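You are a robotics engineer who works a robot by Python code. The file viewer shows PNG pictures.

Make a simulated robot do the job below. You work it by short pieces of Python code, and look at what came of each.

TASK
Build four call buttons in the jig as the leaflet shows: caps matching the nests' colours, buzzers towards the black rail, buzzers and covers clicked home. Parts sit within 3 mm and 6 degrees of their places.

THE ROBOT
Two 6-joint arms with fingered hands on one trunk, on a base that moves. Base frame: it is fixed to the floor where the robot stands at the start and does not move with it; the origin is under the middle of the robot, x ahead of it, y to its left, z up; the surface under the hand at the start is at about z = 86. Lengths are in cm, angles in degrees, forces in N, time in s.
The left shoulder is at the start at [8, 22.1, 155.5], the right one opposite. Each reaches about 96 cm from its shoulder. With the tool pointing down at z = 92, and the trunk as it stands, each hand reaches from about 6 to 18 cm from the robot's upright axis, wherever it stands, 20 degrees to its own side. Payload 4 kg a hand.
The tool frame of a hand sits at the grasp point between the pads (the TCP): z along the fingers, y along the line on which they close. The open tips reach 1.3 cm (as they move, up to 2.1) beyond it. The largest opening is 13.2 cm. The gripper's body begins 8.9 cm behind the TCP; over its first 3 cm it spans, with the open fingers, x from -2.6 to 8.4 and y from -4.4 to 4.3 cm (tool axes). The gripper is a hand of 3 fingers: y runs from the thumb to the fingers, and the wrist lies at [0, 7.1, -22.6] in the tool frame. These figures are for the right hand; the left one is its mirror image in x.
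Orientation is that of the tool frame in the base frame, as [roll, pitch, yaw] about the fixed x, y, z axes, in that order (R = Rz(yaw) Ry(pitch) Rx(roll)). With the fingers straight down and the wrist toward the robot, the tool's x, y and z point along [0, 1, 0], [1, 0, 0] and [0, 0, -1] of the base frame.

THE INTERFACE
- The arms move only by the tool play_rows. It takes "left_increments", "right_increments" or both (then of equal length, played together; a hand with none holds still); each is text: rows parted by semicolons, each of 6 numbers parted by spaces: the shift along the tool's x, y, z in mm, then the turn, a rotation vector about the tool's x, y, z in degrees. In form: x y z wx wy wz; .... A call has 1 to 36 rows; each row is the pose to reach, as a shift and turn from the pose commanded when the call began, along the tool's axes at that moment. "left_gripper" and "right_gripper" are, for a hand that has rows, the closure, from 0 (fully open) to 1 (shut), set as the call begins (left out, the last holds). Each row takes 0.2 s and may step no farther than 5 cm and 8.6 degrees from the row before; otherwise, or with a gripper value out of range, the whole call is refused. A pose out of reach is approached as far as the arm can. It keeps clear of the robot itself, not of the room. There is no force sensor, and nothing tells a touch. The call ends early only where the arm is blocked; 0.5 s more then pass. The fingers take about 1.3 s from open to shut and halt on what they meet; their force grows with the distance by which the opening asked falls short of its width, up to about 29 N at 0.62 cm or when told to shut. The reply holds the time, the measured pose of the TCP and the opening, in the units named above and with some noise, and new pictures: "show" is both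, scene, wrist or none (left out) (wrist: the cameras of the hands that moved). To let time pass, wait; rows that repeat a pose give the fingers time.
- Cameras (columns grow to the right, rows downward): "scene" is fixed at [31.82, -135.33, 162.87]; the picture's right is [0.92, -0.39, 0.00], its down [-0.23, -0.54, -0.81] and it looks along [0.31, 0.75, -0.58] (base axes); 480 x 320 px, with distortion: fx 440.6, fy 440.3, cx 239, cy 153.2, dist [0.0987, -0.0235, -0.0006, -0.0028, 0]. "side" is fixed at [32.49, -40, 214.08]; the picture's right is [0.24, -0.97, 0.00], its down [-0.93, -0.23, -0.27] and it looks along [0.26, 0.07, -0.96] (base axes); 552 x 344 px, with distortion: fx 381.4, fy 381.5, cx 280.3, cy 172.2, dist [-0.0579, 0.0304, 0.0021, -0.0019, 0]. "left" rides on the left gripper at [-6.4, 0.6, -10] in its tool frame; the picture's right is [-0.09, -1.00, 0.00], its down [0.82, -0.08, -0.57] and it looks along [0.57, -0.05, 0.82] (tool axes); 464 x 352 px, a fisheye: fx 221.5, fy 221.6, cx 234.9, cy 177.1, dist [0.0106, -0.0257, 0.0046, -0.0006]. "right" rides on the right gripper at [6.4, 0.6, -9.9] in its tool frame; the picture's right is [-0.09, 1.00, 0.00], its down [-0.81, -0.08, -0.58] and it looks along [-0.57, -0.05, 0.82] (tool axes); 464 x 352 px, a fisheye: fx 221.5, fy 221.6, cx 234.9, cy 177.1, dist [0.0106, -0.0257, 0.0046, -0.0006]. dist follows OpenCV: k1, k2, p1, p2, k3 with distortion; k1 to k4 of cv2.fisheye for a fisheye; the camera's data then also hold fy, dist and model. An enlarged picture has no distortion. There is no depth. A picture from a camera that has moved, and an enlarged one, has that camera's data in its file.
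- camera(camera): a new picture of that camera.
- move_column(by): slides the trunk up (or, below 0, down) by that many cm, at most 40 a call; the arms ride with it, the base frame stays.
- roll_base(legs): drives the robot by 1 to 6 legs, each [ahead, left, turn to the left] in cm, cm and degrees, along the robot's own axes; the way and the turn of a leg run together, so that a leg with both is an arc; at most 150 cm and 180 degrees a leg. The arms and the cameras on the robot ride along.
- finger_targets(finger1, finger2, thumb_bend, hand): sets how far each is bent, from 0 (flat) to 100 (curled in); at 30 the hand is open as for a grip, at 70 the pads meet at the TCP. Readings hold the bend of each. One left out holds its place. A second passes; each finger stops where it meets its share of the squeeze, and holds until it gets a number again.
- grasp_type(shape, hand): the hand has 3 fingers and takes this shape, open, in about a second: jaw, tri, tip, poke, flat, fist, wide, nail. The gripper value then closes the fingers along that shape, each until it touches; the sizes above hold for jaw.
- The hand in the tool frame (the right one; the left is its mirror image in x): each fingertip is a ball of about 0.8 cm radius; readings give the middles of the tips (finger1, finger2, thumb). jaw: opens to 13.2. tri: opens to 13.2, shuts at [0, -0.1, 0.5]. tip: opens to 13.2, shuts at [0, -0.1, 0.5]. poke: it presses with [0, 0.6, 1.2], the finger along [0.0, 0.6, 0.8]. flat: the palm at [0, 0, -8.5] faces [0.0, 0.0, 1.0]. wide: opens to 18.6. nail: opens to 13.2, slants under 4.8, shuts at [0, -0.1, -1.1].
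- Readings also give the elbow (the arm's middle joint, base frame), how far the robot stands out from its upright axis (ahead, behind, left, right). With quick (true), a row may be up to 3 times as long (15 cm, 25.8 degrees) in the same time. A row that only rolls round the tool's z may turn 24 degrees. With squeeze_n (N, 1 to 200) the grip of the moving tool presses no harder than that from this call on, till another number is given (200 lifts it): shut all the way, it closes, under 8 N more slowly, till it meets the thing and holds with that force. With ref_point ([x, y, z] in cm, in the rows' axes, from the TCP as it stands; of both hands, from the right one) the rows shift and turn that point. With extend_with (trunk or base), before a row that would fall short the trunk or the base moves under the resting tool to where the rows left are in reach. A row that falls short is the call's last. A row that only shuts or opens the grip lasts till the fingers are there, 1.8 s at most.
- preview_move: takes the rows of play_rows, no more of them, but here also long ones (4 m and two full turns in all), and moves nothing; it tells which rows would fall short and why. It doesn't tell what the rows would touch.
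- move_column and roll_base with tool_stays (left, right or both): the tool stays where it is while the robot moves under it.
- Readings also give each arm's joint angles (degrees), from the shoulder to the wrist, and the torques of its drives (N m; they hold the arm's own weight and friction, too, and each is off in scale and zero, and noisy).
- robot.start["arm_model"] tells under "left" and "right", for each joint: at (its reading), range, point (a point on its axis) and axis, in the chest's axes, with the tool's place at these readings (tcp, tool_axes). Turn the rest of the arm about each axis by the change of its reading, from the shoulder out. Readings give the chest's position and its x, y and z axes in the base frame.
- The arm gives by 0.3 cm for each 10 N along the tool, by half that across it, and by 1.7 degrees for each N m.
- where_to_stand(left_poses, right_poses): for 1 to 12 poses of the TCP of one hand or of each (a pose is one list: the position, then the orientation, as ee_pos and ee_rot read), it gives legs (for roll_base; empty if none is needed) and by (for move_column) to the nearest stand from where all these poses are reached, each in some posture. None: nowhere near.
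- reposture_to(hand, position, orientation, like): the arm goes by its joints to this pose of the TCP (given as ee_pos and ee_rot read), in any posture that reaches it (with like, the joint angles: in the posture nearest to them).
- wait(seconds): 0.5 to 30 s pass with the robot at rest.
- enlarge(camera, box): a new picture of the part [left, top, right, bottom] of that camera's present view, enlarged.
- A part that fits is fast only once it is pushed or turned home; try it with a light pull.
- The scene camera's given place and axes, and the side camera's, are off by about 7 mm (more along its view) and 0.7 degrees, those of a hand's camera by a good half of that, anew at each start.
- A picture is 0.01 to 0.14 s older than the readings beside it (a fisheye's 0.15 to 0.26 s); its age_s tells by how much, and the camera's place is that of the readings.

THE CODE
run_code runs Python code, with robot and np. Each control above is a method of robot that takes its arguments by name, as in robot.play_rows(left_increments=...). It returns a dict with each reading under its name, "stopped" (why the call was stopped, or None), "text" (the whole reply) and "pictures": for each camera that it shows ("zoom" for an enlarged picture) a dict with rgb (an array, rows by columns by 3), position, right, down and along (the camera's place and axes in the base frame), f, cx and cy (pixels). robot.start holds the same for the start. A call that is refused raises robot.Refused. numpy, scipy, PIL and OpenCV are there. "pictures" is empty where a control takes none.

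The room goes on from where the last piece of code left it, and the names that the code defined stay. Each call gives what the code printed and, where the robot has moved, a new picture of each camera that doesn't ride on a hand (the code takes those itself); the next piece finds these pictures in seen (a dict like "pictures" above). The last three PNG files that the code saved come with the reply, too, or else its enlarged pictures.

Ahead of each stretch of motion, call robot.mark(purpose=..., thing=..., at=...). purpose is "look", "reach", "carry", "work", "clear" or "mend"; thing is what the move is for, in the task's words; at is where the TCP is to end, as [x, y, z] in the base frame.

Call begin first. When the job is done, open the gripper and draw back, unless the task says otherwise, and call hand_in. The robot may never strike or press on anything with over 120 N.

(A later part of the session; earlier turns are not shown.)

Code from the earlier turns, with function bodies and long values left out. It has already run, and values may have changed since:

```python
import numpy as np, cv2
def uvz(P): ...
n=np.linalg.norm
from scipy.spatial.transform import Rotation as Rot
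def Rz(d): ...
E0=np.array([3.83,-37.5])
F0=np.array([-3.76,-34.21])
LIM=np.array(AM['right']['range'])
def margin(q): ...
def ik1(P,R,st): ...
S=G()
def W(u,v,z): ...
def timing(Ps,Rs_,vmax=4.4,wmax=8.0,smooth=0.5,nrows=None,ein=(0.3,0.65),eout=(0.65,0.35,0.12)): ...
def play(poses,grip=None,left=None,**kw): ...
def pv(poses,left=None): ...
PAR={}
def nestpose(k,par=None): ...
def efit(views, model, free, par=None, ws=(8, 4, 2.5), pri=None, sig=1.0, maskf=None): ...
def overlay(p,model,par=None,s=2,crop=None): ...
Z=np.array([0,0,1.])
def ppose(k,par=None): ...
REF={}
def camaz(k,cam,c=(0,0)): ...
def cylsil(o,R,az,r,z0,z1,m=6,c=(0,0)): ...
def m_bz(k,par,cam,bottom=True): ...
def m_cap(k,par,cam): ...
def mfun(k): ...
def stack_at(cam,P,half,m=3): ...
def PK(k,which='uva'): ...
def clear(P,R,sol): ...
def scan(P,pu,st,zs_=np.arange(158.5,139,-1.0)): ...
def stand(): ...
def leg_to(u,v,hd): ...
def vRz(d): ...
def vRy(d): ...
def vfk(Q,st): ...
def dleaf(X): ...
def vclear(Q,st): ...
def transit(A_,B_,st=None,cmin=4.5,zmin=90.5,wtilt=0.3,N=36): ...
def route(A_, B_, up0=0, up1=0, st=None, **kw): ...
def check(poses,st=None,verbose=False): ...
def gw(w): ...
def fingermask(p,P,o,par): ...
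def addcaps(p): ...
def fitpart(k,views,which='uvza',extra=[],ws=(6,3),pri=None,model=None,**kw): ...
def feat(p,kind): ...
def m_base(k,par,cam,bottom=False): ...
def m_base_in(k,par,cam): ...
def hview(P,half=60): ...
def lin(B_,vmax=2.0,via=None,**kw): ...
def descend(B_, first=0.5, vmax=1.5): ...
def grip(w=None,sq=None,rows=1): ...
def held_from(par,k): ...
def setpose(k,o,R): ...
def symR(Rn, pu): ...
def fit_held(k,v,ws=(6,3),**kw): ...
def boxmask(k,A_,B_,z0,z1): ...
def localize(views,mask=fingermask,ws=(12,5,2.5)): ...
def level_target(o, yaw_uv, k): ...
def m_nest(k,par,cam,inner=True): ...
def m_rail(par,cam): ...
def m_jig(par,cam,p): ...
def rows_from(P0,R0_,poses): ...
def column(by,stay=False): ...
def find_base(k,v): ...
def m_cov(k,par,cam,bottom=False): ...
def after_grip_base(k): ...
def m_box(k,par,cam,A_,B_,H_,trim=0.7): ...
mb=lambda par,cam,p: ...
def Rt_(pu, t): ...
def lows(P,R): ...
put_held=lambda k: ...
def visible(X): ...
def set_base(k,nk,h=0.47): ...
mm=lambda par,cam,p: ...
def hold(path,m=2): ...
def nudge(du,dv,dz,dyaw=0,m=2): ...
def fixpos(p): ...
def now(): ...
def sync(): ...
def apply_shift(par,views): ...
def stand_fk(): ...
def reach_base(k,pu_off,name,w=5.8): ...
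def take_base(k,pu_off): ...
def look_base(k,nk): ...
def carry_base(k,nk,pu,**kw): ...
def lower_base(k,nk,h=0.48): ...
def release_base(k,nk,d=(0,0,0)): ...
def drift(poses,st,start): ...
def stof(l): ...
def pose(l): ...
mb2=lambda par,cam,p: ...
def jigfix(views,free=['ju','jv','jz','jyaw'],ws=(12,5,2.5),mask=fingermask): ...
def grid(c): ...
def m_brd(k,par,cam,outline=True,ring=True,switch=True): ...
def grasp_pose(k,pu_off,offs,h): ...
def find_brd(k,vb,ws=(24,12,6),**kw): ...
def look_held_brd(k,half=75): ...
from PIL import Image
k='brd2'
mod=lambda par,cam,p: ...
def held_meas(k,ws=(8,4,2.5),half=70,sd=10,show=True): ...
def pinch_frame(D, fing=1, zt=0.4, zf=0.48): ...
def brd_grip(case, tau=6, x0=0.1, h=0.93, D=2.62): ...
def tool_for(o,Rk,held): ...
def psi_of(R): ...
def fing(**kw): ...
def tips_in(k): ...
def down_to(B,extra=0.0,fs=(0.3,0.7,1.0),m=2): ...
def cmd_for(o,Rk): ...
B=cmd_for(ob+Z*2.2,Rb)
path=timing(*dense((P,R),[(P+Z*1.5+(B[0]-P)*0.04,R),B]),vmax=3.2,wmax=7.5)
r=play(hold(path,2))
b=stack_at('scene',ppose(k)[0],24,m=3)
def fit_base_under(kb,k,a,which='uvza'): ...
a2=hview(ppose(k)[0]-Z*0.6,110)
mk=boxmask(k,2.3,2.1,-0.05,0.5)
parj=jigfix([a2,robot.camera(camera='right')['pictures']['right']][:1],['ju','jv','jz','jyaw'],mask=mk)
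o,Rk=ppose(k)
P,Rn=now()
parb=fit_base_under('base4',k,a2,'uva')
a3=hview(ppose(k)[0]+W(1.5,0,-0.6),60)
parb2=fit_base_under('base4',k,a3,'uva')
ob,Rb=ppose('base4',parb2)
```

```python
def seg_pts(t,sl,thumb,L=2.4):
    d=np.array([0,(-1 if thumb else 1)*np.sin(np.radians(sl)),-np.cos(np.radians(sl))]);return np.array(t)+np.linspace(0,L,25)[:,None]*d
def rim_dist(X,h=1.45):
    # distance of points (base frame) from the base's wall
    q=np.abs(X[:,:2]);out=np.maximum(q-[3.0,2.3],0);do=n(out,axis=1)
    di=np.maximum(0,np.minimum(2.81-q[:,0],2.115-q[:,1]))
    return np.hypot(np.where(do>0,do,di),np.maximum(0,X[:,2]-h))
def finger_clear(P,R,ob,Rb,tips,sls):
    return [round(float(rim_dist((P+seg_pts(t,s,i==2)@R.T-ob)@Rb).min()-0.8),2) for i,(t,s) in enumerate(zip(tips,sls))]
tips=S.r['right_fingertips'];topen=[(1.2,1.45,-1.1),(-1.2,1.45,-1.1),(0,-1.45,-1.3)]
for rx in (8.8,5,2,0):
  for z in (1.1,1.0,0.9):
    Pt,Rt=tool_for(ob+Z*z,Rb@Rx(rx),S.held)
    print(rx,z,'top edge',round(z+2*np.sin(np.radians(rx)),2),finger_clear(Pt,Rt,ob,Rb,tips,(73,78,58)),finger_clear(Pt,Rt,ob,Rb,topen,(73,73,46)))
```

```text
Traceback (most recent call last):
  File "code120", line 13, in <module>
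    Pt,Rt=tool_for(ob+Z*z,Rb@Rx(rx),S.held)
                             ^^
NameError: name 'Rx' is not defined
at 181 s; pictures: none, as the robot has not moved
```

```python
def Rx(a): return Rot.from_rotvec([np.radians(a),0,0]).as_matrix()
for rx in (8.8,5,2,0):
  for z in (1.1,1.0,0.9):
    Pt,Rt=tool_for(ob+Z*z,Rb@Rx(rx),S.held)
    print(rx,z,'top edge',round(z+2*np.sin(np.radians(rx)),2),finger_clear(Pt,Rt,ob,Rb,tips,(73,78,58)),finger_clear(Pt,Rt,ob,Rb,topen,(73,73,46)))
```

```text
8.8 1.1 top edge 1.41 [0.36, 0.9, 0.44] [0.48, 0.62, 0.15]
8.8 1.0 top edge 1.31 [0.27, 0.83, 0.35] [0.39, 0.53, 0.06]
8.8 0.9 top edge 1.21 [0.18, 0.76, 0.26] [0.31, 0.45, -0.03]
5 1.1 top edge 1.27 [0.49, 0.87, 0.3] [0.61, 0.63, 0.01]
5 1.0 top edge 1.17 [0.41, 0.8, 0.21] [0.53, 0.55, -0.08]
5 0.9 top edge 1.07 [0.32, 0.73, 0.12] [0.44, 0.46, -0.17]
2 1.1 top edge 1.17 [0.59, 0.84, 0.19] [0.71, 0.64, -0.1]
2 1.0 top edge 1.07 [0.51, 0.77, 0.1] [0.63, 0.55, -0.19]
2 0.9 top edge 0.97 [0.43, 0.71, 0.0] [0.55, 0.47, -0.28]
0 1.1 top edge 1.1 [0.66, 0.78, 0.12] [0.78, 0.64, -0.17]
0 1.0 top edge 1.0 [0.58, 0.71, 0.03] [0.7, 0.55, -0.26]
0 0.9 top edge 0.9 [0.5, 0.65, -0.07] [0.62, 0.47, -0.35]
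at 181 s; pictures: none, as the robot has not moved
```

```python
B=cmd_for(ob+Z*0.97-Rb[:,1]*0.01,Rb@Rx(8.3));P,R=S.cmd['right']
robot.mark(purpose='carry',thing='board',at=list(map(float,B[0])))
mid=(B[0]+Z*0.55,B[1])
r=play([mid,B]);print(r['right_fingertips'],r['right_joint torques'])
a=held_meas(k,ws=(14,8,4,2.5),half=80)
o,Rk=ppose(k);print('board in base',(Rb.T@(o-ob)).round(3),np.degrees(Rot.from_matrix(Rb.T@Rk).as_rotvec()).round(2))
b=stack_at('scene',ppose(k)[0],24,m=3);Image.fromarray(b['rgb']).resize((960,640),Image.BICUBIC).save('/tmp/b.png')
```

```text
t 181.5 stop None uvz [68.06 -7.49 88.53] err [ 0.13 -0.05 -0.01] [-0.  -0.1 -0. ] w 0.11 chest 154.6 q [-21.3, -31.5, 0.0, 113.3, 24.1, -62.4, 133.4]
[[1.21, 1.32, -0.93], [-1.19, 0.33, -1.24], [-0.03, -0.82, -1.31]] [0.32, -1.23, -0.36, 6.02, 0.2, 0.12, 0.05]
brd2_u=68.445(-0.050) brd2_v=-7.784(+0.057) brd2_z=88.363(-0.002) brd2_a=-2.507(-2.313) brd2_rx=10.951(+2.363) brd2_ry=1.468(+1.475) [(69, 0.13)]
held [ 0.569 -0.065  0.13 ] change [-0.071 -0.027  0.002] [ 1.57 -2.73  1.65]
balls in part [[0.1, -1.12, 1.48], [-1.59, 0.88, 1.35], [-0.05, 1.35, 1.08]]
board in base [-0.051  0.044  0.967] [10.98  1.21 -2.7 ]
at 182 s; pictures: scene, side, a.png, b.png
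```

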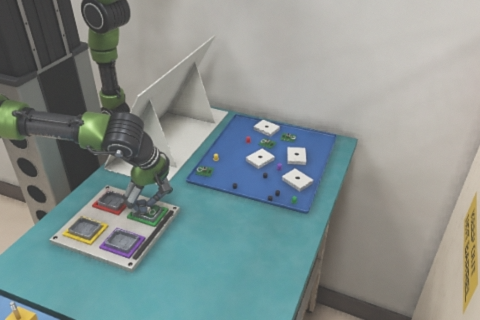

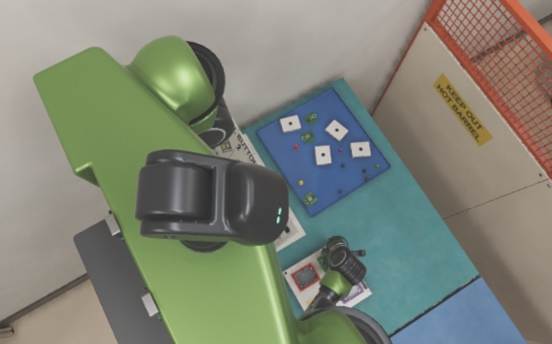

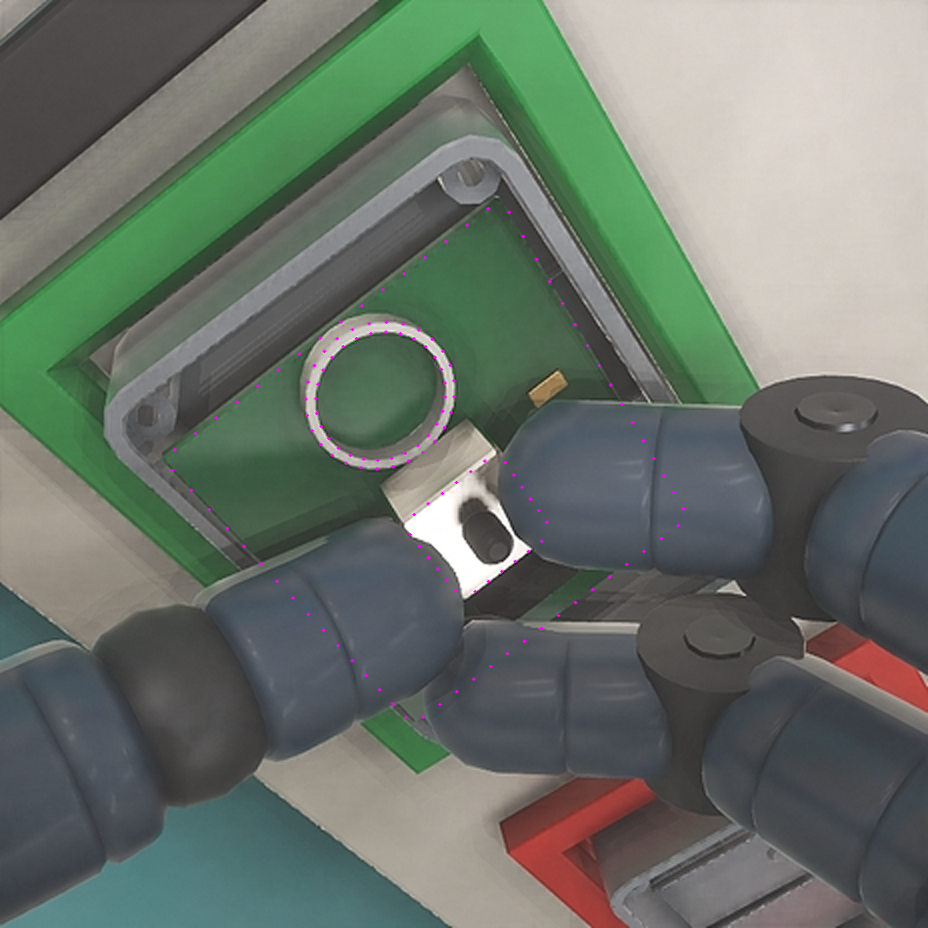

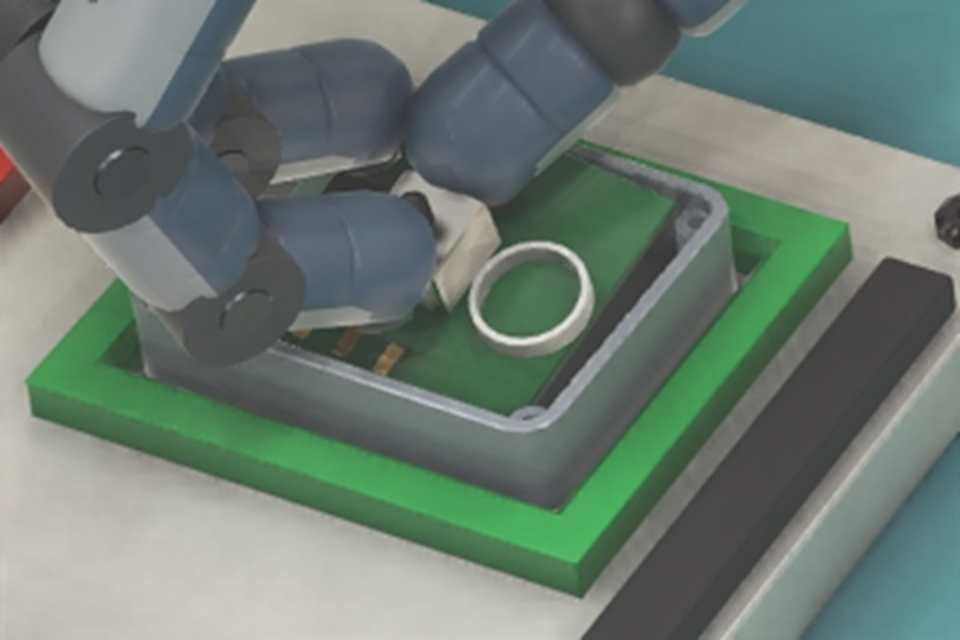

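```python
P,R=S.cmd['right']
robot.mark(purpose='clear',thing='board',at=list(map(float,P+Z*2.5)))
r=play([(P,R),(P+Z*0.05,R),(P+Z*0.4,R),(P+Z*1.3,R),(P+Z*2.2,R),(P+Z*2.5,R)],grip=gw(1.55));print(r['right_fingertips'])
setpose(k,ob+Z*0.2,Rb)
a=hview(ppose(k)[0]+Z*0.5,85);b=stack_at('scene',ppose(k)[0]+Z*1,24,m=3)
Image.fromarray(overlay(a,mod,PAR,2)).save('/tmp/a.png');Image.fromarray(b['rgb']).resize((960,640),Image.BICUBIC).save('/tmp/b.png')
```

```text
t 184.0 stop None uvz [68.17 -7.42 91.06] err [ 0.26 -0.08  0.02] [-0.  -0.1  0.1] w 1.54 chest 154.6 q [-21.4, -32.3, 0.0, 117.8, 23.3, -65.8, 135.2]
[[1.13, 1.57, -1.09], [-1.22, 1.56, -1.09], [0.03, -1.68, -1.1]]
at 184 s; pictures: scene, side, a.png, b.png
```

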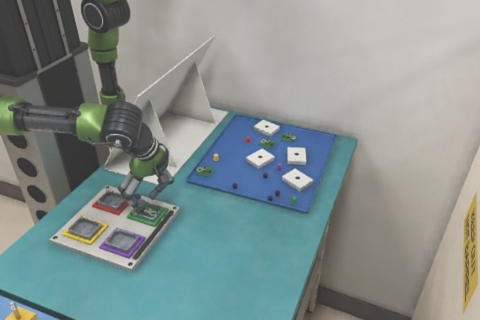

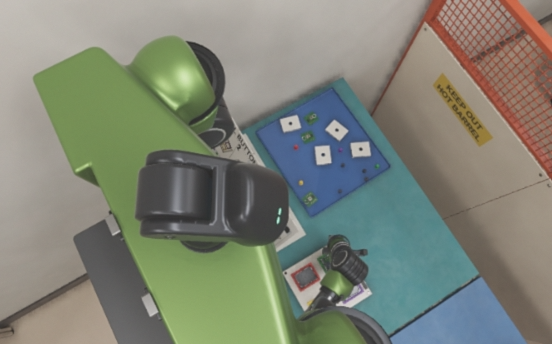

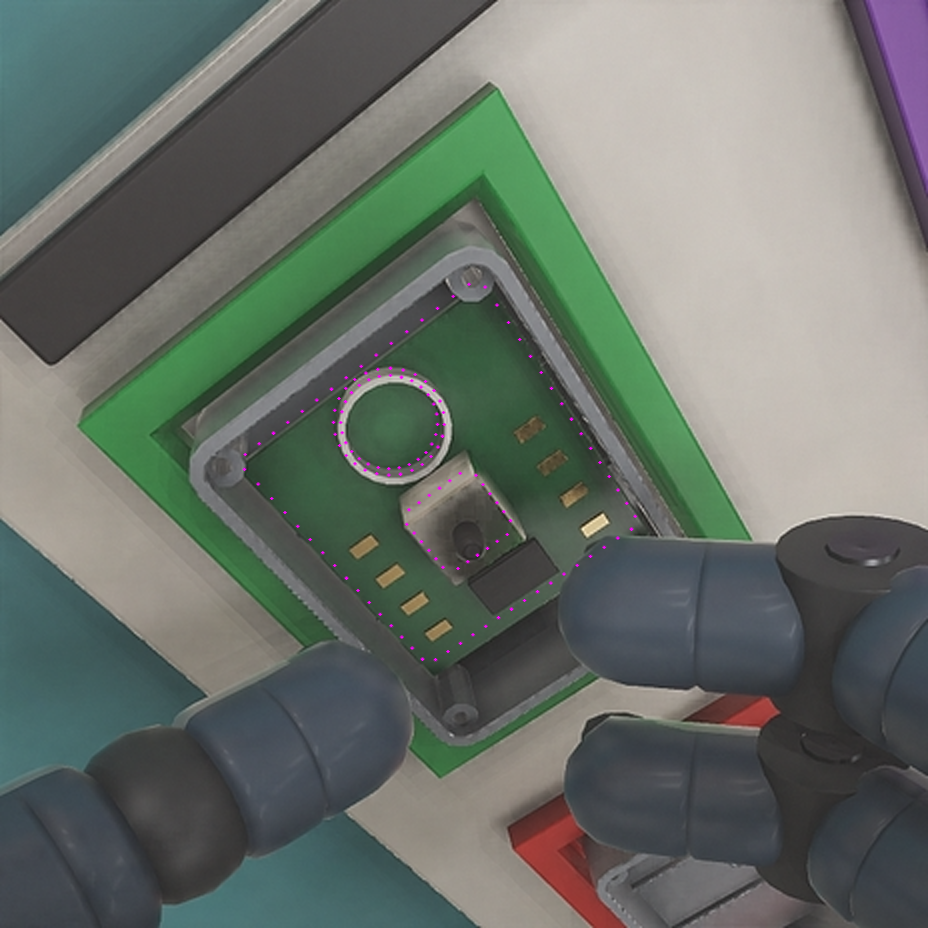

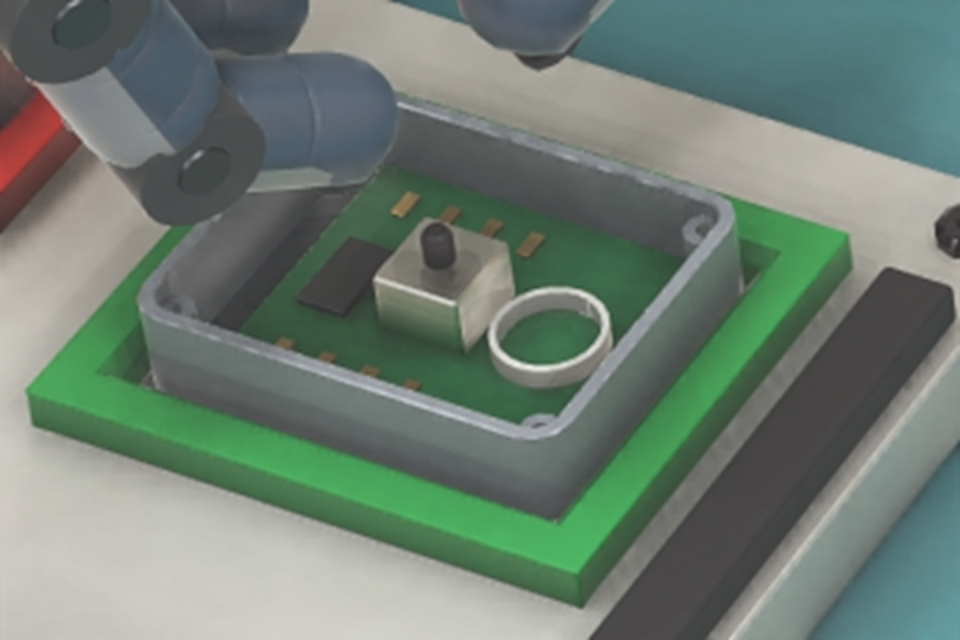

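```python
def seat_check(k,kb,a=None,b=None,show=True):
    a=a or hview(ppose(kb)[0]+Z*0.8,85)
    pj_=jigfix([a],['ju','jv','jz'])
    d={'u':pj_['ju']-PAR['ju'],'v':pj_['jv']-PAR['jv'],'z':pj_['jz']-PAR['jz']}
    P0=dict(PAR)
    for c in 'uvz': PAR[kb+'_'+c]+=d[c];PAR[k+'_'+c]+=d[c]
    pb=fitpart(kb,[a],which='uva',ws=(8,4,2.5));PAR.update(pb)
    pk=fitpart(k,[a],which=['u','v','z','a','rx','ry'],ws=(14,8,4,2.5),pri={k+'_rx':(0,4),k+'_ry':(0,4)});PAR.update(pk)
    ob,Rb=ppose(kb);o,Rk=ppose(k);print('in base',(Rb.T@(o-ob)).round(3),np.degrees(Rot.from_matrix(Rb.T@Rk).as_rotvec()).round(2))
    if show: Image.fromarray(overlay(a,lambda par,cam,p:m_base(kb,par,cam)+m_brd(k,par,cam),PAR,2)).save('/tmp/a.png')
    for c in 'uvz': PAR[kb+'_'+c]-=d[c];PAR[k+'_'+c]-=d[c]
    print(kb,uvz(ppose(kb)[0]).round(2),k,uvz(ppose(k)[0]).round(2));return a
PAR['brd2_z']+=0.15
a=seat_check('brd2','base4')
```

```text
jig shift {'ju': -0.095, 'jv': -0.006, 'jz': 0.237} [(78, 0.21)]
base4_u=68.479(+0.030) base4_v=-7.879(+0.055) base4_a=0.104(-0.026) [(69, 0.23)]
brd2_u=68.503(+0.100) brd2_v=-7.885(-0.051) brd2_z=87.999(+0.015) brd2_a=0.298(+0.097) brd2_rx=0.415(+0.415) brd2_ry=0.448(+0.448) [(105, 0.14)]
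in base [ 0.024 -0.006  0.365] [0.41 0.45 0.19]
base4 [68.57 -7.87 87.4 ] brd2 [68.6  -7.88 87.76]
at 184 s; pictures: a.png
```

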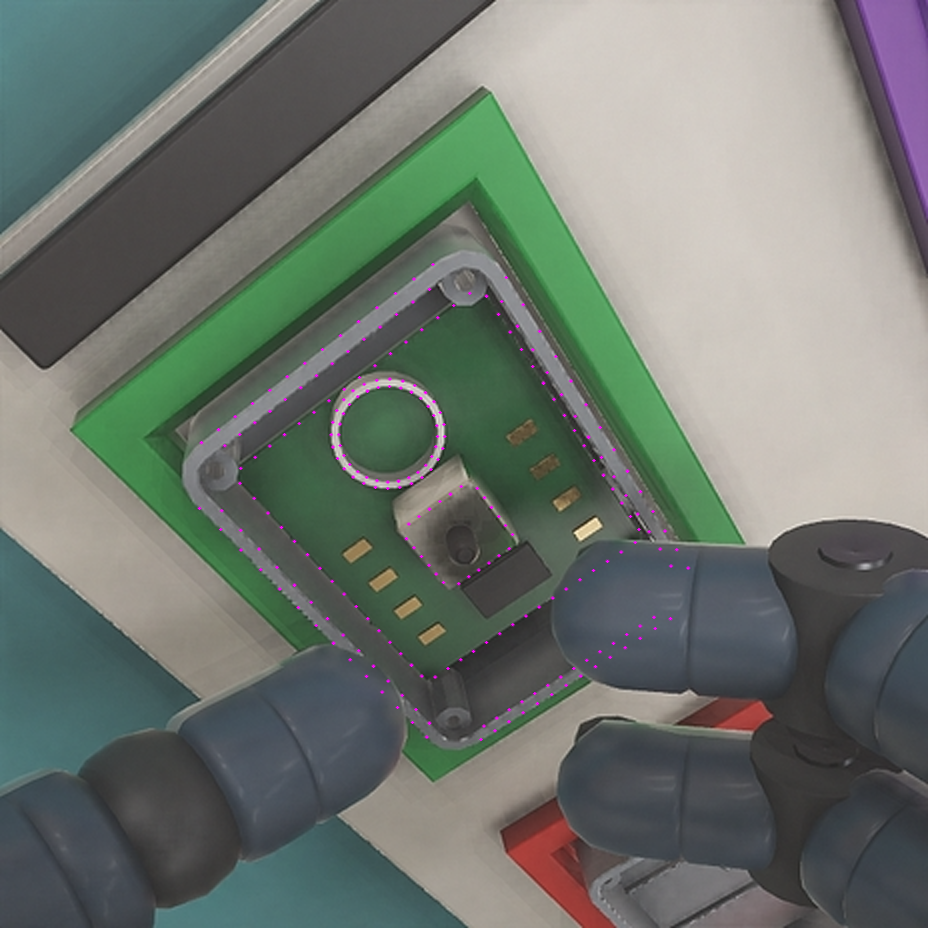

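```python
S.st=(*S.st[:3],154.6);PAR['bz0']=0.365
pinch_frame.__defaults__=(1,-1.32,-1.07)
def scanR(P,R,st,zs_=np.arange(158.5,139,-1.0)):
    row=[]
    for z in zs_:
        s=ik1(P,R,(*st[:3],z))
        if s is None or s[0][3]<18: row.append('   r');continue
        if margin(s[0])<2: row.append('   j');continue
        c,w,sf,m,low,_,_=vclear(s[0][None],(*st[:3],z))
        row.append('   s' if sf[0]<1 else '   w' if w[0]<1.5 else '%4.1f'%min(9.9,c[0]))
    return ' '.join(row)
print(' '*18,' '.join('%4.0f'%z for z in np.arange(158.5,139,-1.0)-0.01))
for kk in('brd1','brd3','brd4'):
    PAR[kk+'_z']=86.5
    for case in('A','B','A2','B2'):
        P,R=tool_for(*ppose(kk),brd_grip(case,tau=6 if len(case)==1 else 11,x0=0,h=1.05,D=2.7));print(f'{kk} {case:2s} {psi_of(R):6.0f}    ',scanR(P,R,S.st))
for nk in('red','purple','yellow'):
    for case in('A','B','A2','B2'):
        o_,R_=nestpose(nk);P,R=tool_for(o_+Z*1.0,R_,brd_grip(case,tau=6 if len(case)==1 else 11,x0=0,h=1.05,D=2.7));print(f'{nk:6s} {case:2s} {psi_of(R):6.0f}  ',scanR(P,R,S.st))
print(robot.start['arm_model']['right'])
```

```text
158  157  156  155  154  153  152  151  150  149  148  147  146  145  144  143  142  141  140  139
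Traceback (most recent call last):
  File "code125", line 16, in <module>
    P,R=tool_for(*ppose(kk),brd_grip(case,tau=6 if len(case)==1 else 11,x0=0,h=1.05,D=2.7));print(f'{kk} {case:2s} {psi_of(R):6.0f}    ',scanR(P,R,S.st))
                                                                                                                                         ~~~~~^^^^^^^^^^
  File "code125", line 6, in scanR
    s=ik1(P,R,(*st[:3],z))
  File "code20", line 2, in ik1
    s=[a for a in ik(P,R,st) if a[0][5]<0]
                  ~~^^^^^^^^
  File "code13", line 17, in ik
    j2=th-b-a1;j4=g+a1-a2;j1=-az
                  ~~~~^~~
TypeError: unsupported operand type(s) for -: 'float' and 'dict'
at 184 s; pictures: none, as the robot has not moved
```

```python
import linecache
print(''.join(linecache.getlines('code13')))
import dis
def gl(f): 
    s=set()
    def rec(c):
        for i in dis.get_instructions(c):
            if i.opname=='LOAD_GLOBAL': s.add(i.argval)
        for x in c.co_consts:
            if hasattr(x,'co_code'): rec(x)
    rec(f.__code__);return s
import types
used=set()
for nm,f in list(globals().items()):
    if isinstance(f,types.FunctionType) and f.__code__.co_filename.startswith('code'): used|=gl(f)
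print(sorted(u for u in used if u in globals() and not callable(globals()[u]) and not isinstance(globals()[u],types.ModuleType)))
```

```text
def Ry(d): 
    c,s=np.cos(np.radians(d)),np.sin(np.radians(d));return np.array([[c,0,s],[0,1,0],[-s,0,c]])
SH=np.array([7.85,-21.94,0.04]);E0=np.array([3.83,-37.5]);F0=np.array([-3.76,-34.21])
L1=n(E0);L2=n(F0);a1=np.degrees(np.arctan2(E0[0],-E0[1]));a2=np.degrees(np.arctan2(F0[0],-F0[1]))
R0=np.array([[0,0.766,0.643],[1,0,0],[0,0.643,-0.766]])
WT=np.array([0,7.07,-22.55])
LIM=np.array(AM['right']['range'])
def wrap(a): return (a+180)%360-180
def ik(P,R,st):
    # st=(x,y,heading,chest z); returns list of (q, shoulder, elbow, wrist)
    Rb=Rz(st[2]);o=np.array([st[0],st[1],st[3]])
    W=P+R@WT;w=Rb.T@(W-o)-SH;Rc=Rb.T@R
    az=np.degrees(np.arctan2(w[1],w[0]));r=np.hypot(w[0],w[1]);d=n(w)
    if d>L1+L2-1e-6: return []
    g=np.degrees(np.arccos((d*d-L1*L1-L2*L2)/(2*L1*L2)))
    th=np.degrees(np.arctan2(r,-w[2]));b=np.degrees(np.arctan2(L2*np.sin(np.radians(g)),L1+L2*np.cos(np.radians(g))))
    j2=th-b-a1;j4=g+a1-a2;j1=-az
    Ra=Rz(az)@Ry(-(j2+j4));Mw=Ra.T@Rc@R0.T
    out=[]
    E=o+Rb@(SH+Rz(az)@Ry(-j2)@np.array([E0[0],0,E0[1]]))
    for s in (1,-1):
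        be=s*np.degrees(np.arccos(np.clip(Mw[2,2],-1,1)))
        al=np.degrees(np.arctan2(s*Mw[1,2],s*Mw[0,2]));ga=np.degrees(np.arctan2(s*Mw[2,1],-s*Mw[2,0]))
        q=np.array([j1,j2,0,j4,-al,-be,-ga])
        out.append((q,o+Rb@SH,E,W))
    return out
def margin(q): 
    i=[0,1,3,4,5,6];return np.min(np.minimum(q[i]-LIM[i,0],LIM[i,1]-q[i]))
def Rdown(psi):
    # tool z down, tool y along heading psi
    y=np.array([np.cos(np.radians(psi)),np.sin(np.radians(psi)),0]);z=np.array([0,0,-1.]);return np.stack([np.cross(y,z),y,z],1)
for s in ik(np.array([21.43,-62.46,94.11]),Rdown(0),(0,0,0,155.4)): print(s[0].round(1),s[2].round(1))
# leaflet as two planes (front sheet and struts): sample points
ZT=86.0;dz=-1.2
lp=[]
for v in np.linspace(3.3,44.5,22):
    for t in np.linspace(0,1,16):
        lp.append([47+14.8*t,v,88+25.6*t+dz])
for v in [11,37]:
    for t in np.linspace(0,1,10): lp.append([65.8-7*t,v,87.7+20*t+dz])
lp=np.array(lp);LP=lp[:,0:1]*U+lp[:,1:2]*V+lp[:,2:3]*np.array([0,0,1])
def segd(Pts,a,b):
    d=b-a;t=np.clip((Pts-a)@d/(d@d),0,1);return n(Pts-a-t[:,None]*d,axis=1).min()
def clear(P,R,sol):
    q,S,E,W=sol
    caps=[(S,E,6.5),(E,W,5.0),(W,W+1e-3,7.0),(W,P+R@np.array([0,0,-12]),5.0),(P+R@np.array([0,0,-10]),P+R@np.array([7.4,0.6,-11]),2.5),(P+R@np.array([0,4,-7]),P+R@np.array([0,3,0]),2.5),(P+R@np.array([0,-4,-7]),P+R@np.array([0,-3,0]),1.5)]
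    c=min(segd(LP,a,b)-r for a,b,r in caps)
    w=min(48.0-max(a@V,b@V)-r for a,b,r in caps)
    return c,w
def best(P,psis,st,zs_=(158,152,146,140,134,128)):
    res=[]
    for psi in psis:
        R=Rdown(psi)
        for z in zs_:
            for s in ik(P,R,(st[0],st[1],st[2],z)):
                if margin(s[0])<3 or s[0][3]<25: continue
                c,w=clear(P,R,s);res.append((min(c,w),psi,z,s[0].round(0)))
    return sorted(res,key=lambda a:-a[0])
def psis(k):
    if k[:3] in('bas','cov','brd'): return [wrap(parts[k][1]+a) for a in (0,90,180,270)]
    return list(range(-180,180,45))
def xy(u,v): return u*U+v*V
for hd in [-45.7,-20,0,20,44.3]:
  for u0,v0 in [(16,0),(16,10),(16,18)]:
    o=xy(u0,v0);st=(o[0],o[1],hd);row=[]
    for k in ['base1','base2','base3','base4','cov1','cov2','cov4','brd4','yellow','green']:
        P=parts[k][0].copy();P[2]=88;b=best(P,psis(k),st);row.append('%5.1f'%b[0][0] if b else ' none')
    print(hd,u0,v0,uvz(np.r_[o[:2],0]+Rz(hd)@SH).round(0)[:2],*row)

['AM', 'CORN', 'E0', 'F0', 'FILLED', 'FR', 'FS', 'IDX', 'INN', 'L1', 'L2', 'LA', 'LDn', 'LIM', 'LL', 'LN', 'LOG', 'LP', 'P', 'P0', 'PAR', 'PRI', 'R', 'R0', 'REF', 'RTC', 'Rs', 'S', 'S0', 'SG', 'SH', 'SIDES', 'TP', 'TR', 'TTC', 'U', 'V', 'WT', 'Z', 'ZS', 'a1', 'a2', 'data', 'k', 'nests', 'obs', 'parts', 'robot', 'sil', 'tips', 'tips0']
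at 184 s; pictures: none, as the robot has not moved
```

```python
a1=np.degrees(np.arctan2(E0[0],-E0[1]));a2=np.degrees(np.arctan2(F0[0],-F0[1]))
for nm,f in list(globals().items()):
    if isinstance(f,types.FunctionType) and f.__code__.co_filename.startswith('code'):
        u=gl(f)&{'P','P0','R','k','tips','Rs','data','obs','sil'}
        if u: print(nm,u)
print(LIM.T)
print(ik1(*S.cmd['right'],S.st)[0].round(1),S.r['right_joint angles'])
print(' '*18,' '.join('%4.0f'%z for z in np.arange(158.5,139,-1.0)-0.01))
for kk in('brd1','brd3','brd4'):
    PAR[kk+'_z']=86.5
    for case in('A','B','A2','B2'):
        P,R=tool_for(*ppose(kk),brd_grip(case,tau=6 if len(case)==1 else 11,x0=0,h=1.05,D=2.7));print(f'{kk} {case:2s} {psi_of(R):6.0f}    ',scanR(P,R,S.st))
for nk in('red','purple','yellow'):
    for case in('A','B','A2','B2'):
        o_,R_=nestpose(nk);P,R=tool_for(o_+Z*1.0,R_,brd_grip(case,tau=6 if len(case)==1 else 11,x0=0,h=1.05,D=2.7));print(f'{nk:6s} {case:2s} {psi_of(R):6.0f}  ',scanR(P,R,S.st))
```

```text
prev {'P0', 'Rs'}
resf {'obs'}
rsil {'sil'}
rjig {'data'}
mb {'k'}
lows {'tips'}
mm {'k'}
mb2 {'k'}
grid {'P', 'R'}
mod {'k'}
[[-107.  -66.    0.    2. -164. -115. -172.]
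 [ 107.  124.    0.  147.  164.  115.  172.]]
[-20.9 -32.6   0.  117.9  23.4 -65.9 134.7] [-21.4, -32.3, 0.0, 117.8, 23.3, -65.8, 135.2]
                    158  157  156  155  154  153  152  151  150  149  148  147  146  145  144  143  142  141  140  139
brd1 A      73     -0.4 -0.6 -0.7 -0.7    j    j    j    j    j    j    j    j    j    j    j    j    j    j    j    j
brd1 B     -55      2.7  2.7  2.8  2.8  2.9  3.1  3.2  3.4  3.5  3.7  3.8  4.0  4.0  4.0  4.0  4.0  4.0  4.0  4.0  4.0
brd1 A2    124     -0.7 -0.9 -1.0 -0.9 -0.8 -0.5 -0.3 -0.0  0.2  0.4  0.6  0.8    j    j    j    j    j    j    j    j
brd1 B2   -106      2.3  2.4  2.4  2.5  2.6  2.8  2.9  3.1  3.2  3.3  3.3  3.3  3.3  3.3  3.3  3.3  3.3  3.3  3.3  3.3
brd3 A      55        r    r    r    r    r    r    r    r    r    r    r    r    r    r    r    r  4.5  3.0    j    j
brd3 B     -73        r    r    r    r    r  6.8  4.9  3.3  2.0  0.9  0.1 -0.3 -1.0 -1.6 -2.1 -2.2 -2.2 -1.8 -1.4 -1.0
brd3 A2    106        r    r    r    r    r    r    r    r    r    r    r    r    r    r    r  5.3  3.2  2.1  1.4  0.5
brd3 B2   -125        r    r    r    r    j    j    j    j    j    j    j    j    j    j    j    j    j    j    j    j
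brd4 A    -108        r    r    r    r    r    r    r    r    r    r    r    r    r    r  6.7  4.5  3.4  2.7  1.8  1.1
brd4 B     124        r    r    r    r    r    r    r    r    r    r    r    r    r    r    r    r    r    r    r    r
brd4 A2    -56        r    r    r    r    r    r    r    r    r    r    r    r    r    r    r  6.7  4.7  3.7  2.9  2.0
brd4 B2     73        r    r    r    r    r    r    r    r    r    r    r    r    r    r    r    r    r    r    r    r
red    A    -116    6.3  6.3  6.3  6.3  6.3  6.3  6.3  6.3  6.3  6.3  6.3  6.3  6.3  6.3  6.3  6.3  6.3  6.3  6.3    j
red    B     116    1.6  1.6  1.6  1.6  1.6  1.6  1.6  1.6  1.6  1.6  1.6  1.6    j    j    j    j    j    j    j    j
red    A2    -65    5.8  5.8  5.8  5.8  5.8  5.8  5.8  5.8  5.8  5.8  5.8  5.8  5.8  5.8  5.8  5.8  5.8  5.8  5.8    j
red    B2     65    1.3  1.3  1.3  1.3  1.3  1.3  1.3    j    j    j    j    j    j    j    j    j    j    j    j    j
purple A    -116      s    s    s    s    s    s    s    s    s    s    s    s    s    s    s    s    s    s    s    s
purple B     116    9.9  9.9  9.9  9.9  9.9  9.9  9.9  9.9  9.9  9.9  9.9  9.9  9.9  9.9  9.9  9.9  9.9  9.9  9.9  9.9
purple A2    -65      s    s    s    s    s    s    s    s    s    s    s    s    s    s    s    j    j    j    j    j
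purple B2     65    9.9  9.9  9.9  9.9  9.9  9.9  9.9  9.9  9.9  9.9  9.9  9.9  9.9  9.9  9.9  9.9  9.9  9.9    j    j
yellow A    -116      s    s    s    s    s    s    s    s    s    s    s    s    s    s    s    s    s    s    s    j
yellow B     116    9.9  9.9  9.9  9.9  9.9  9.9  9.9  9.9  9.9  9.9  9.9  9.9  9.9  9.9  9.9  9.9  9.9  9.9  9.9    j
yellow A2    -65      s    s    s    s    s    s    s    s    s    s    s    s    s    s    s    j    j    j    j    j
yellow B2     65    9.9  9.9  9.9  9.9  9.9  9.9  9.9  9.9  9.9  9.9  9.9  9.9  9.9  9.9  9.9  9.9  9.9  9.9  9.9    j
at 184 s; pictures: none, as the robot has not moved
```

```python
def hand_spheres(shape,w):
    out=[]
    def seg(a,b,r,m=7): out.extend([(*p,r) for p in np.linspace(a,b,m)])
    if shape=='nail':
        y0=0.72+0.55*w;f=np.clip((y0-0.8)/1.7,0,1)
        for x in(1.2,-1.2):
            b0=np.array([x,y0,-1.1]);d1=b0+[0,2.24-0.14*f,-0.41-0.37*f];d2=d1+[0,2.3-0.4*f,-2.65-0.3*f]
            seg(b0,d1,0.8);seg(d1-[0.35,0,0],d1+[0.35,0,0],0.9,3);seg(d1,d2,0.9);seg(d2,[x,4,-10],1.1)
        b0=np.array([0,-y0,-1.25]);d1=b0+[0,-1.75+0.35*f,-1.3-0.4*f];d2=d1+[0,-2.6+0.4*f,-2.2-0.4*f]
        seg(b0,d1,0.87);seg(d1,d2,0.95);seg(d2,[0,-3,-10],1.1)
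    else:
        y0=0.8+0.5*w
        for x in(1.2,-1.2):
            b0=np.array([x,y0,0.5]);d1=b0+[0,1.5,-1.75];d2=d1+[0,1.5,-3.2]
            seg(b0,d1,0.85);seg(d1,d2,0.95);seg(d2,[x,4,-10],1.1)
        b0=np.array([0,-y0,0.4]);d1=b0+([0,-1.0,-1.95] if shape=='jaw' else [0,-1.9,-1.0]);d2=d1+[0,-1.7,-3.0]
        seg(b0,d1,0.87);seg(d1,d2,0.95);seg(d2,[0,-3,-10],1.1)
    return np.array(out)
INTRAY=['brd1','brd3','brd4','bz1','bz2','bz3','bz4','red','yellow','purple','green','cov1','cov2','cov3','cov4']
def part_dist(kk,X):
    o=W(PAR[kk+'_u'],PAR[kk+'_v'],86.45);L=(X-o)@Rz(PAR.get(kk+'_a',0)-45.7)
    def box(a,b,h): return n(np.maximum(np.c_[abs(L[:,0])-a,abs(L[:,1])-b,L[:,2]-h],0),axis=1)
    def cyl(r,h): return n(np.maximum(np.c_[n(L[:,:2],axis=1)-r,L[:,2]-h],0),axis=1)
    if kk[:3]=='cov': return box(3.25,2.55,1.2)
    if kk[:3]=='brd': return np.minimum(box(2.2,2,0.46),box(.6,.6,1.55))
    if kk[:2]=='bz': return cyl(0.6,1.11)
    return cyl(0.7,1.56)
def near(P,R,shape,w,skip=(),lim=1.5):
    H=hand_spheres(shape,w);X=P+H[:,:3]@R.T
    d={kk:round(float((part_dist(kk,X)-H[:,3]).min()),2) for kk in INTRAY if kk not in skip}
    return {kk:v for kk,v in d.items() if v<lim}
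for kk,case in(('brd3','B'),('brd1','B'),('brd4','A')):
    P,R=tool_for(*ppose(kk),brd_grip(case,x0=0,h=1.0,D=2.7));print(kk,uvz(P).round(2),near(P,R,'nail',1.55,skip=[kk]),'tilt',np.degrees(np.arccos(-R[2,2])).round(1))
    G=brd_grip(case,x0=0,h=1.05,D=2.7)
    for t in [(1.2,1.55,-1.1),(-1.2,1.55,-1.1),(0,-1.55,-1.25),(-1.2 if case=='A' else 1.2,1.0,-1.12)]: print('   ',(G[1].T@(np.array(t)-G[0])).round(2))
```

```text
brd3 [85.14 33.27 86.35] {'cov1': 0.25, 'cov3': 0.24} tilt 8.0
    [-2.29  0.59  1.25]
    [-0.14  1.66  1.12]
    [ 0.14 -1.65  0.94]
    [-2.05  0.1   1.2 ]
brd1 [73.74 13.69 86.35] {} tilt 8.0
    [-2.29  0.59  1.25]
    [-0.14  1.66  1.12]
    [ 0.14 -1.65  0.94]
    [-2.05  0.1   1.2 ]
brd4 [88.56 38.91 86.35] {'brd3': 0.97} tilt 8.0
    [-0.14 -1.66  1.12]
    [-2.29 -0.59  1.25]
    [0.14 1.65 0.94]
    [-2.05 -0.1   1.2 ]
at 184 s; pictures: none, as the robot has not moved
```

```python
k='brd3';G=brd_grip('B',x0=0,h=1.05,D=2.7);Bg=tool_for(*ppose(k),G)
Bh=(Bg[0]+Z*3.6,Bg[1])
path=timing(*route(S.cmd['right'],Bh,0,0.5,zmin=88.5),vmax=4.4,wmax=8,ein=(0.4,0.75))
Q=check(path,verbose=True)
st2=(*S.st[:3],152.8)
check([(Bg[0]+Z*d,Bg[1]) for d in(-0.3,0,1.8,3.2)],st2,verbose=True);pv(path)
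```

```text
0 [68.9 -6.2 91.2] [-23. -31. 117.  24. -66. 134.] c8.6 w48.7 s9.1 low88.5 tilt10
1 [70.7 -3.7 91.4] [-26. -28. 116.  26. -65. 134.] c7.9 w46.4 s9.3 low88.8 tilt7
2 [73.  -0.3 91.5] [-29. -23. 113.  28. -65. 132.] c7.3 w42.9 s9.5 low89.0 tilt5
3 [75.2  3.2 91.3] [-32. -18. 108.  29. -65. 131.] c7.5 w39.4 s9.8 low88.9 tilt3
4 [77.4  6.7 91.2] [-34. -12. 103.  30. -66. 129.] c7.6 w35.8 s10.4 low88.7 tilt2
5 [79.5 10.2 91. ] [-36.  -6.  97.  32. -66. 127.] c7.3 w32.3 s11.6 low88.6 tilt2
6 [81.7 13.7 91. ] [-38.   0.  90.  33. -67. 125.] c6.3 w28.7 s13.4 low88.5 tilt2
7 [83.6 17.4 91.2] [-40.   7.  82.  34. -68. 122.] c5.0 w25.1 s14.4 low88.7 tilt3
8 [85.3 21.1 91.5] [-42.  14.  73.  35. -68. 120.] c4.6 w21.4 s15.4 low89.0 tilt3
9 [86.4 25.1 91.8] [-44.  21.  64.  35. -67. 117.] c4.4 w17.4 s16.4 low89.3 tilt3
10 [86.4 29.2 91.6] [-48.  28.  53.  33. -63. 116.] c4.5 w13.3 s16.9 low89.1 tilt4
11 [85.8 31.7 90.9] [-52.  32.  46.  31. -59. 114.] c5.0 w10.8 s17.0 low88.4 tilt6
12 [85.3 32.9 90.2] [-54.  34.  42.  30. -56. 114.] c5.4 w9.5 s17.0 low87.7 tilt7
13 [85.1 33.3 90. ] [-54.  35.  40.  29. -55. 113.] c5.7 w9.1 s17.0 low87.4 tilt8
14 rows; leaflet 4.4 wall 9.1 self 9.1 jmargin 29.8 J4min 40 low 87.4 tilt 10 dq 10
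0 [85.1 33.3 86.1] [-54.  38.  30.  32. -49. 109.] c5.7 w9.1 s17.5 low83.5 tilt8
1 [85.1 33.3 86.4] [-54.  37.  32.  31. -50. 110.] c5.4 w9.1 s17.4 low83.8 tilt8
2 [85.1 33.3 88.2] [-54.  35.  40.  29. -55. 113.] c4.1 w9.1 s17.0 low85.6 tilt8
3 [85.1 33.3 89.6] [-54.  33.  45.  28. -58. 116.] c3.5 w9.1 s16.8 low87.0 tilt8
4 rows; leaflet 3.5 wall 9.1 self 16.8 jmargin 27.8 J4min 30 low 83.5 tilt 8 dq 8
every row is in reach
right fingertips at the last pose, as now bent (base frame): [[83.7, -39.5, 91.3], [81.6, -38.3, 91.2], [84.2, -36.1, 90.8]]
at 184 s; pictures: scene, side
```

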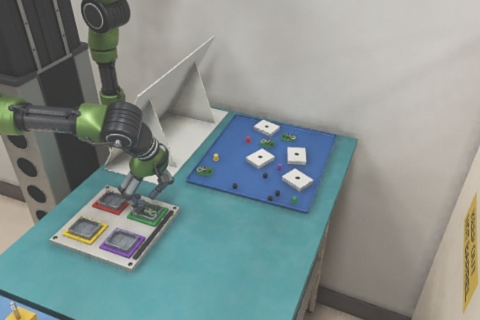

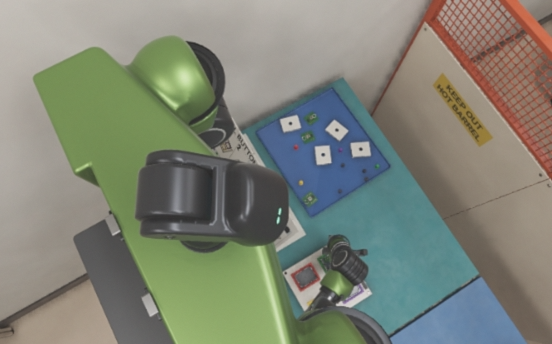

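```python
robot.mark(purpose='reach',thing='board',at=list(map(float,Bg[0])))
r=play(path,grip=gw(1.4),squeeze_n=8)
r=column(-1.4);print(r['right_fingertips'],r['right_joint torques'])
a=hview(ppose(k)[0],75);find_brd(k,[a]);print(tips_in(k))
Image.fromarray(overlay(a,mod,PAR,2)).save('/tmp/a.png')
full=fixpos(robot.camera(camera='right')['pictures']['right'])
dz=PAR[k+'_z']-86.45
ims=[]
for kk in('cov1','cov3'):
    PAR[kk+'_z']=86.45+dz
    try:
        v=hview(ppose(kk)[0]+Z,90);ims.append(overlay(v,lambda par,cam,p:m_cov(kk,par,cam),PAR,1))
    except Exception as e: print(kk,e)
Image.fromarray(np.hstack([cv2.resize(i,(464,464)) for i in ims])).save('/tmp/b.png')
Image.fromarray(full['rgb']).resize((928,704),Image.BICUBIC).save('/tmp/c.png')
```

```text
t 187.8 stop None uvz [85.37 33.45 90.03] err [ 0.29 -0.04  0.03] [-0.2  0.3 -0.1] w 1.45 chest 154.54 q [-54.2, 35.6, 0.0, 38.4, 29.3, -54.6, 113.4]
t 188.6 stop None uvz [85.4  33.32 88.6 ] err [ 0.22 -0.15  0.  ] [-0.2  0.3 -0.1] w 1.45 chest 153.1 q [-54.2, 35.2, 0.0, 39.2, 29.2, -54.9, 113.6]
[[1.25, 1.45, -1.16], [-1.22, 1.56, -1.09], [-0.03, -1.68, -1.24]] [0.25, 18.31, -0.51, 6.26, 0.24, 0.3, -0.03]
brd3_u=84.372(-0.089) brd3_v=33.030(-0.192) brd3_a=170.692(+0.024) [(28, 0.15)]
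brd3_u=84.371(-0.001) brd3_v=33.033(+0.003) brd3_z=86.502(+0.002) brd3_a=170.577(-0.116) [(67, 0.17)]
[[-2.35, 0.27, 3.5], [-0.19, 1.47, 3.32], [0.16, -1.96, 3.1]]
at 189 s; pictures: scene, side, a.png, b.png, c.png
```

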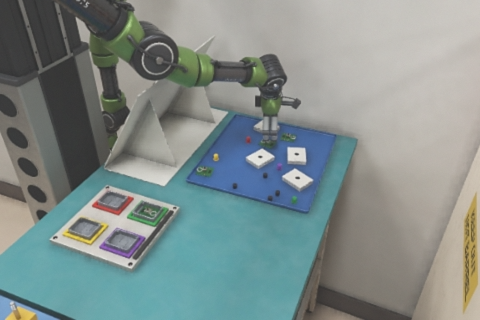

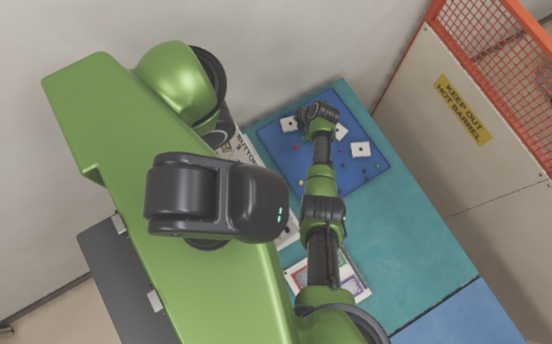

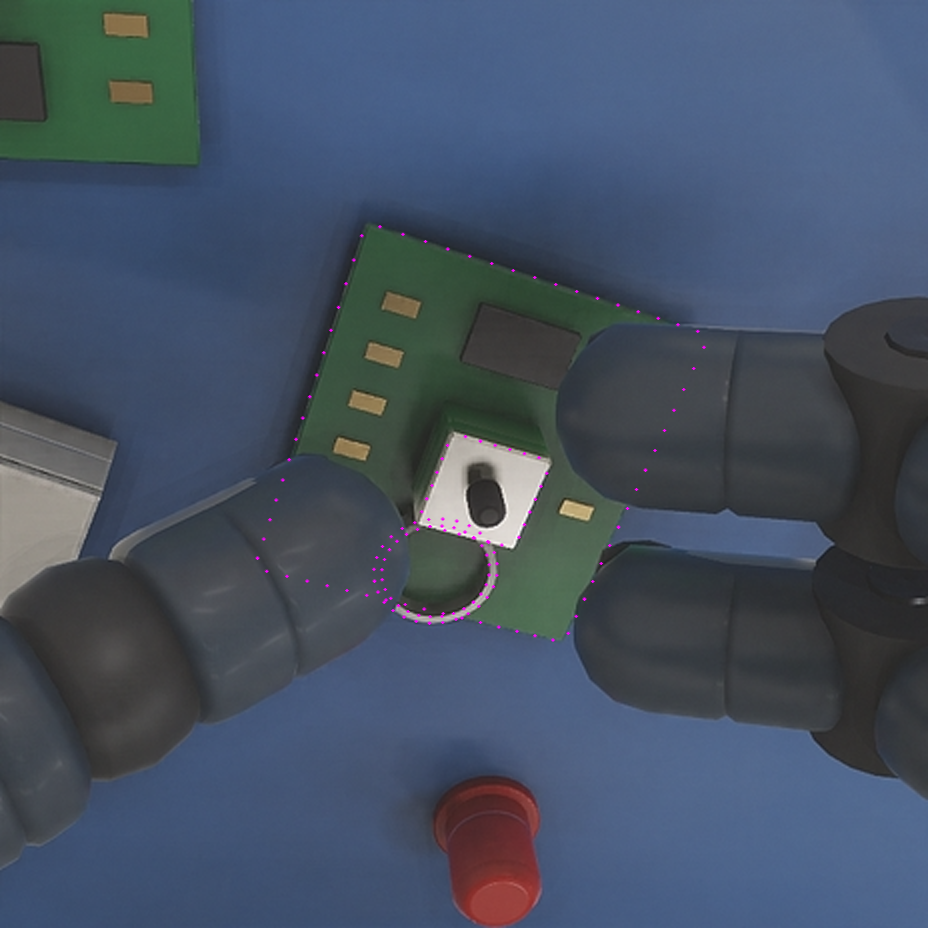

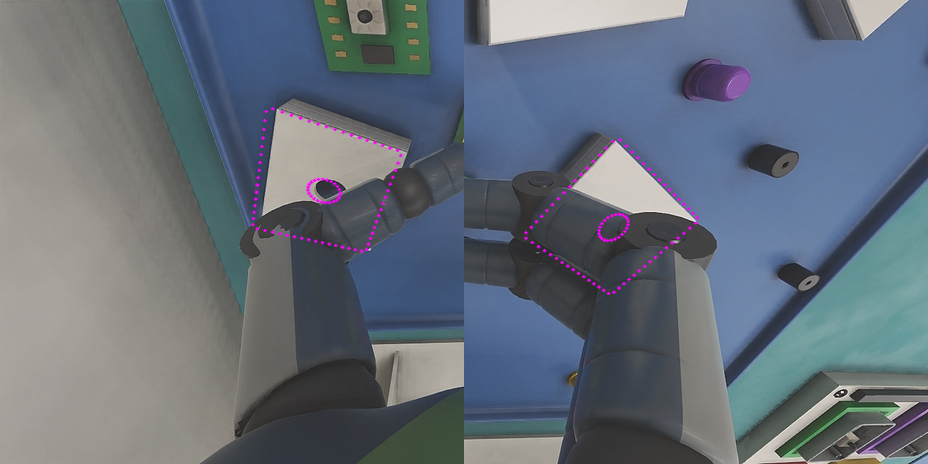

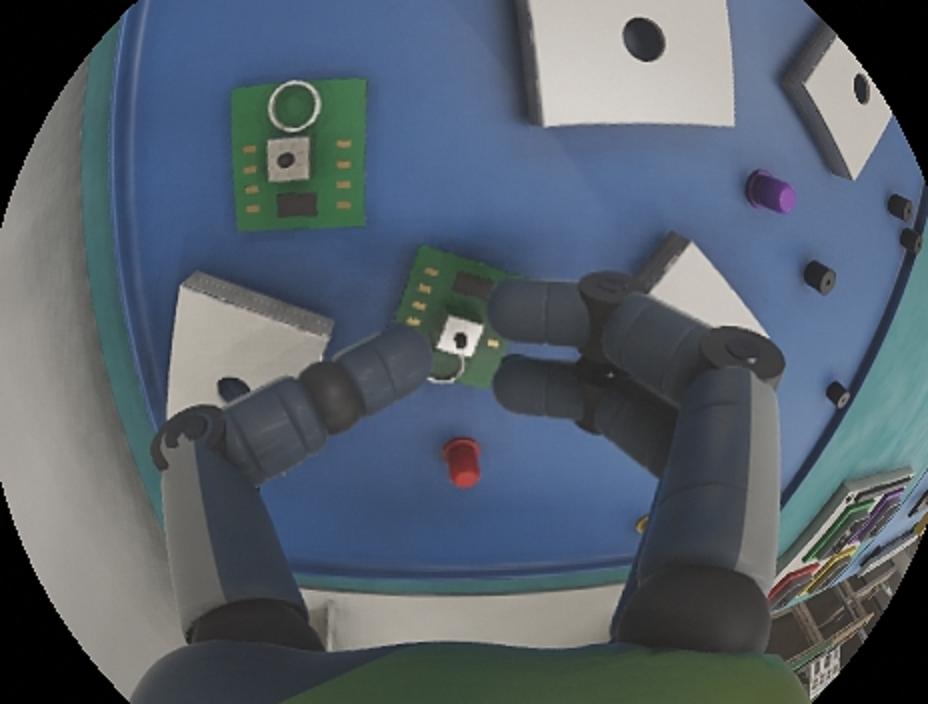

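```python
Bg=tool_for(*ppose(k),G)
robot.mark(purpose='reach',thing='board',at=list(map(float,Bg[0])))
r=down_to((Bg[0]+Z*0.22,Bg[1]),0.0,fs=(0.2,0.55,0.85,1.0),m=1);print(r['right_joint torques'])
a=hview(ppose(k)[0],60);par=fitpart(k,[a],ws=(14,8,4,2.5));PAR.update(par);print(tips_in(k))
Image.fromarray(overlay(a,mod,PAR,2)).save('/tmp/a.png')
t=tips_in(k)
if abs(t[1][1]+t[2][1])<0.5 and t[2][2]<1.4:
    r=grip(w=0.45,sq=3);print(r['right_joint torques'])
    a=hview(ppose(k)[0],60);par=fitpart(k,[a],which=['u','v','z','a','rx','ry'],ws=(14,8,4,2.5),pri={k+'_rx':(0,5),k+'_ry':(0,5)});PAR.update(par);print(tips_in(k))
    Image.fromarray(overlay(a,mod,PAR,2)).save('/tmp/b.png')
```

```text
t 190.2 stop None uvz [85.18 33.13 86.88] err [ 0.13 -0.05  0.26] [-0.1  0.1 -0.1] w 1.45 chest 153.08 q [-54.2, 37.2, 0.0, 32.3, 31.4, -50.4, 110.1]
[0.62, 17.29, -0.25, 5.68, 0.03, 0.25, -0.04]
brd3_u=84.442(+0.071) brd3_v=32.951(-0.082) brd3_z=86.621(+0.119) brd3_a=170.519(-0.058) [(63, 0.2)]
[[-2.21, 0.41, 1.4], [-0.05, 1.61, 1.21], [0.23, -1.72, 1.0]]
t 191.2 stop None uvz [85.26 33.25 86.66] err [ 0.27 -0.03  0.04] [-0.1  0.1 -0.1] w 0.6 chest 153.08 q [-54.2, 37.3, 0.0, 31.9, 31.5, -50.2, 110.0]
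tips [[1.22, 0.87, -1.22], [-1.21, 1.23, -1.14], [0.01, -1.16, -1.29]]
[0.09, 17.54, -0.39, 6.0, 0.08, 0.07, 0.02]
brd3_u=84.484(+0.042) brd3_v=32.968(+0.017) brd3_z=86.800(+0.178) brd3_a=170.454(-0.065) brd3_rx=-0.262(-0.262) brd3_ry=0.664(+0.664) [(45, 0.1)]
[[-1.9, -0.08, 1.18], [0.11, 1.33, 1.05], [0.08, -1.36, 0.95]]
at 191 s; pictures: scene, side, a.png, b.png
```

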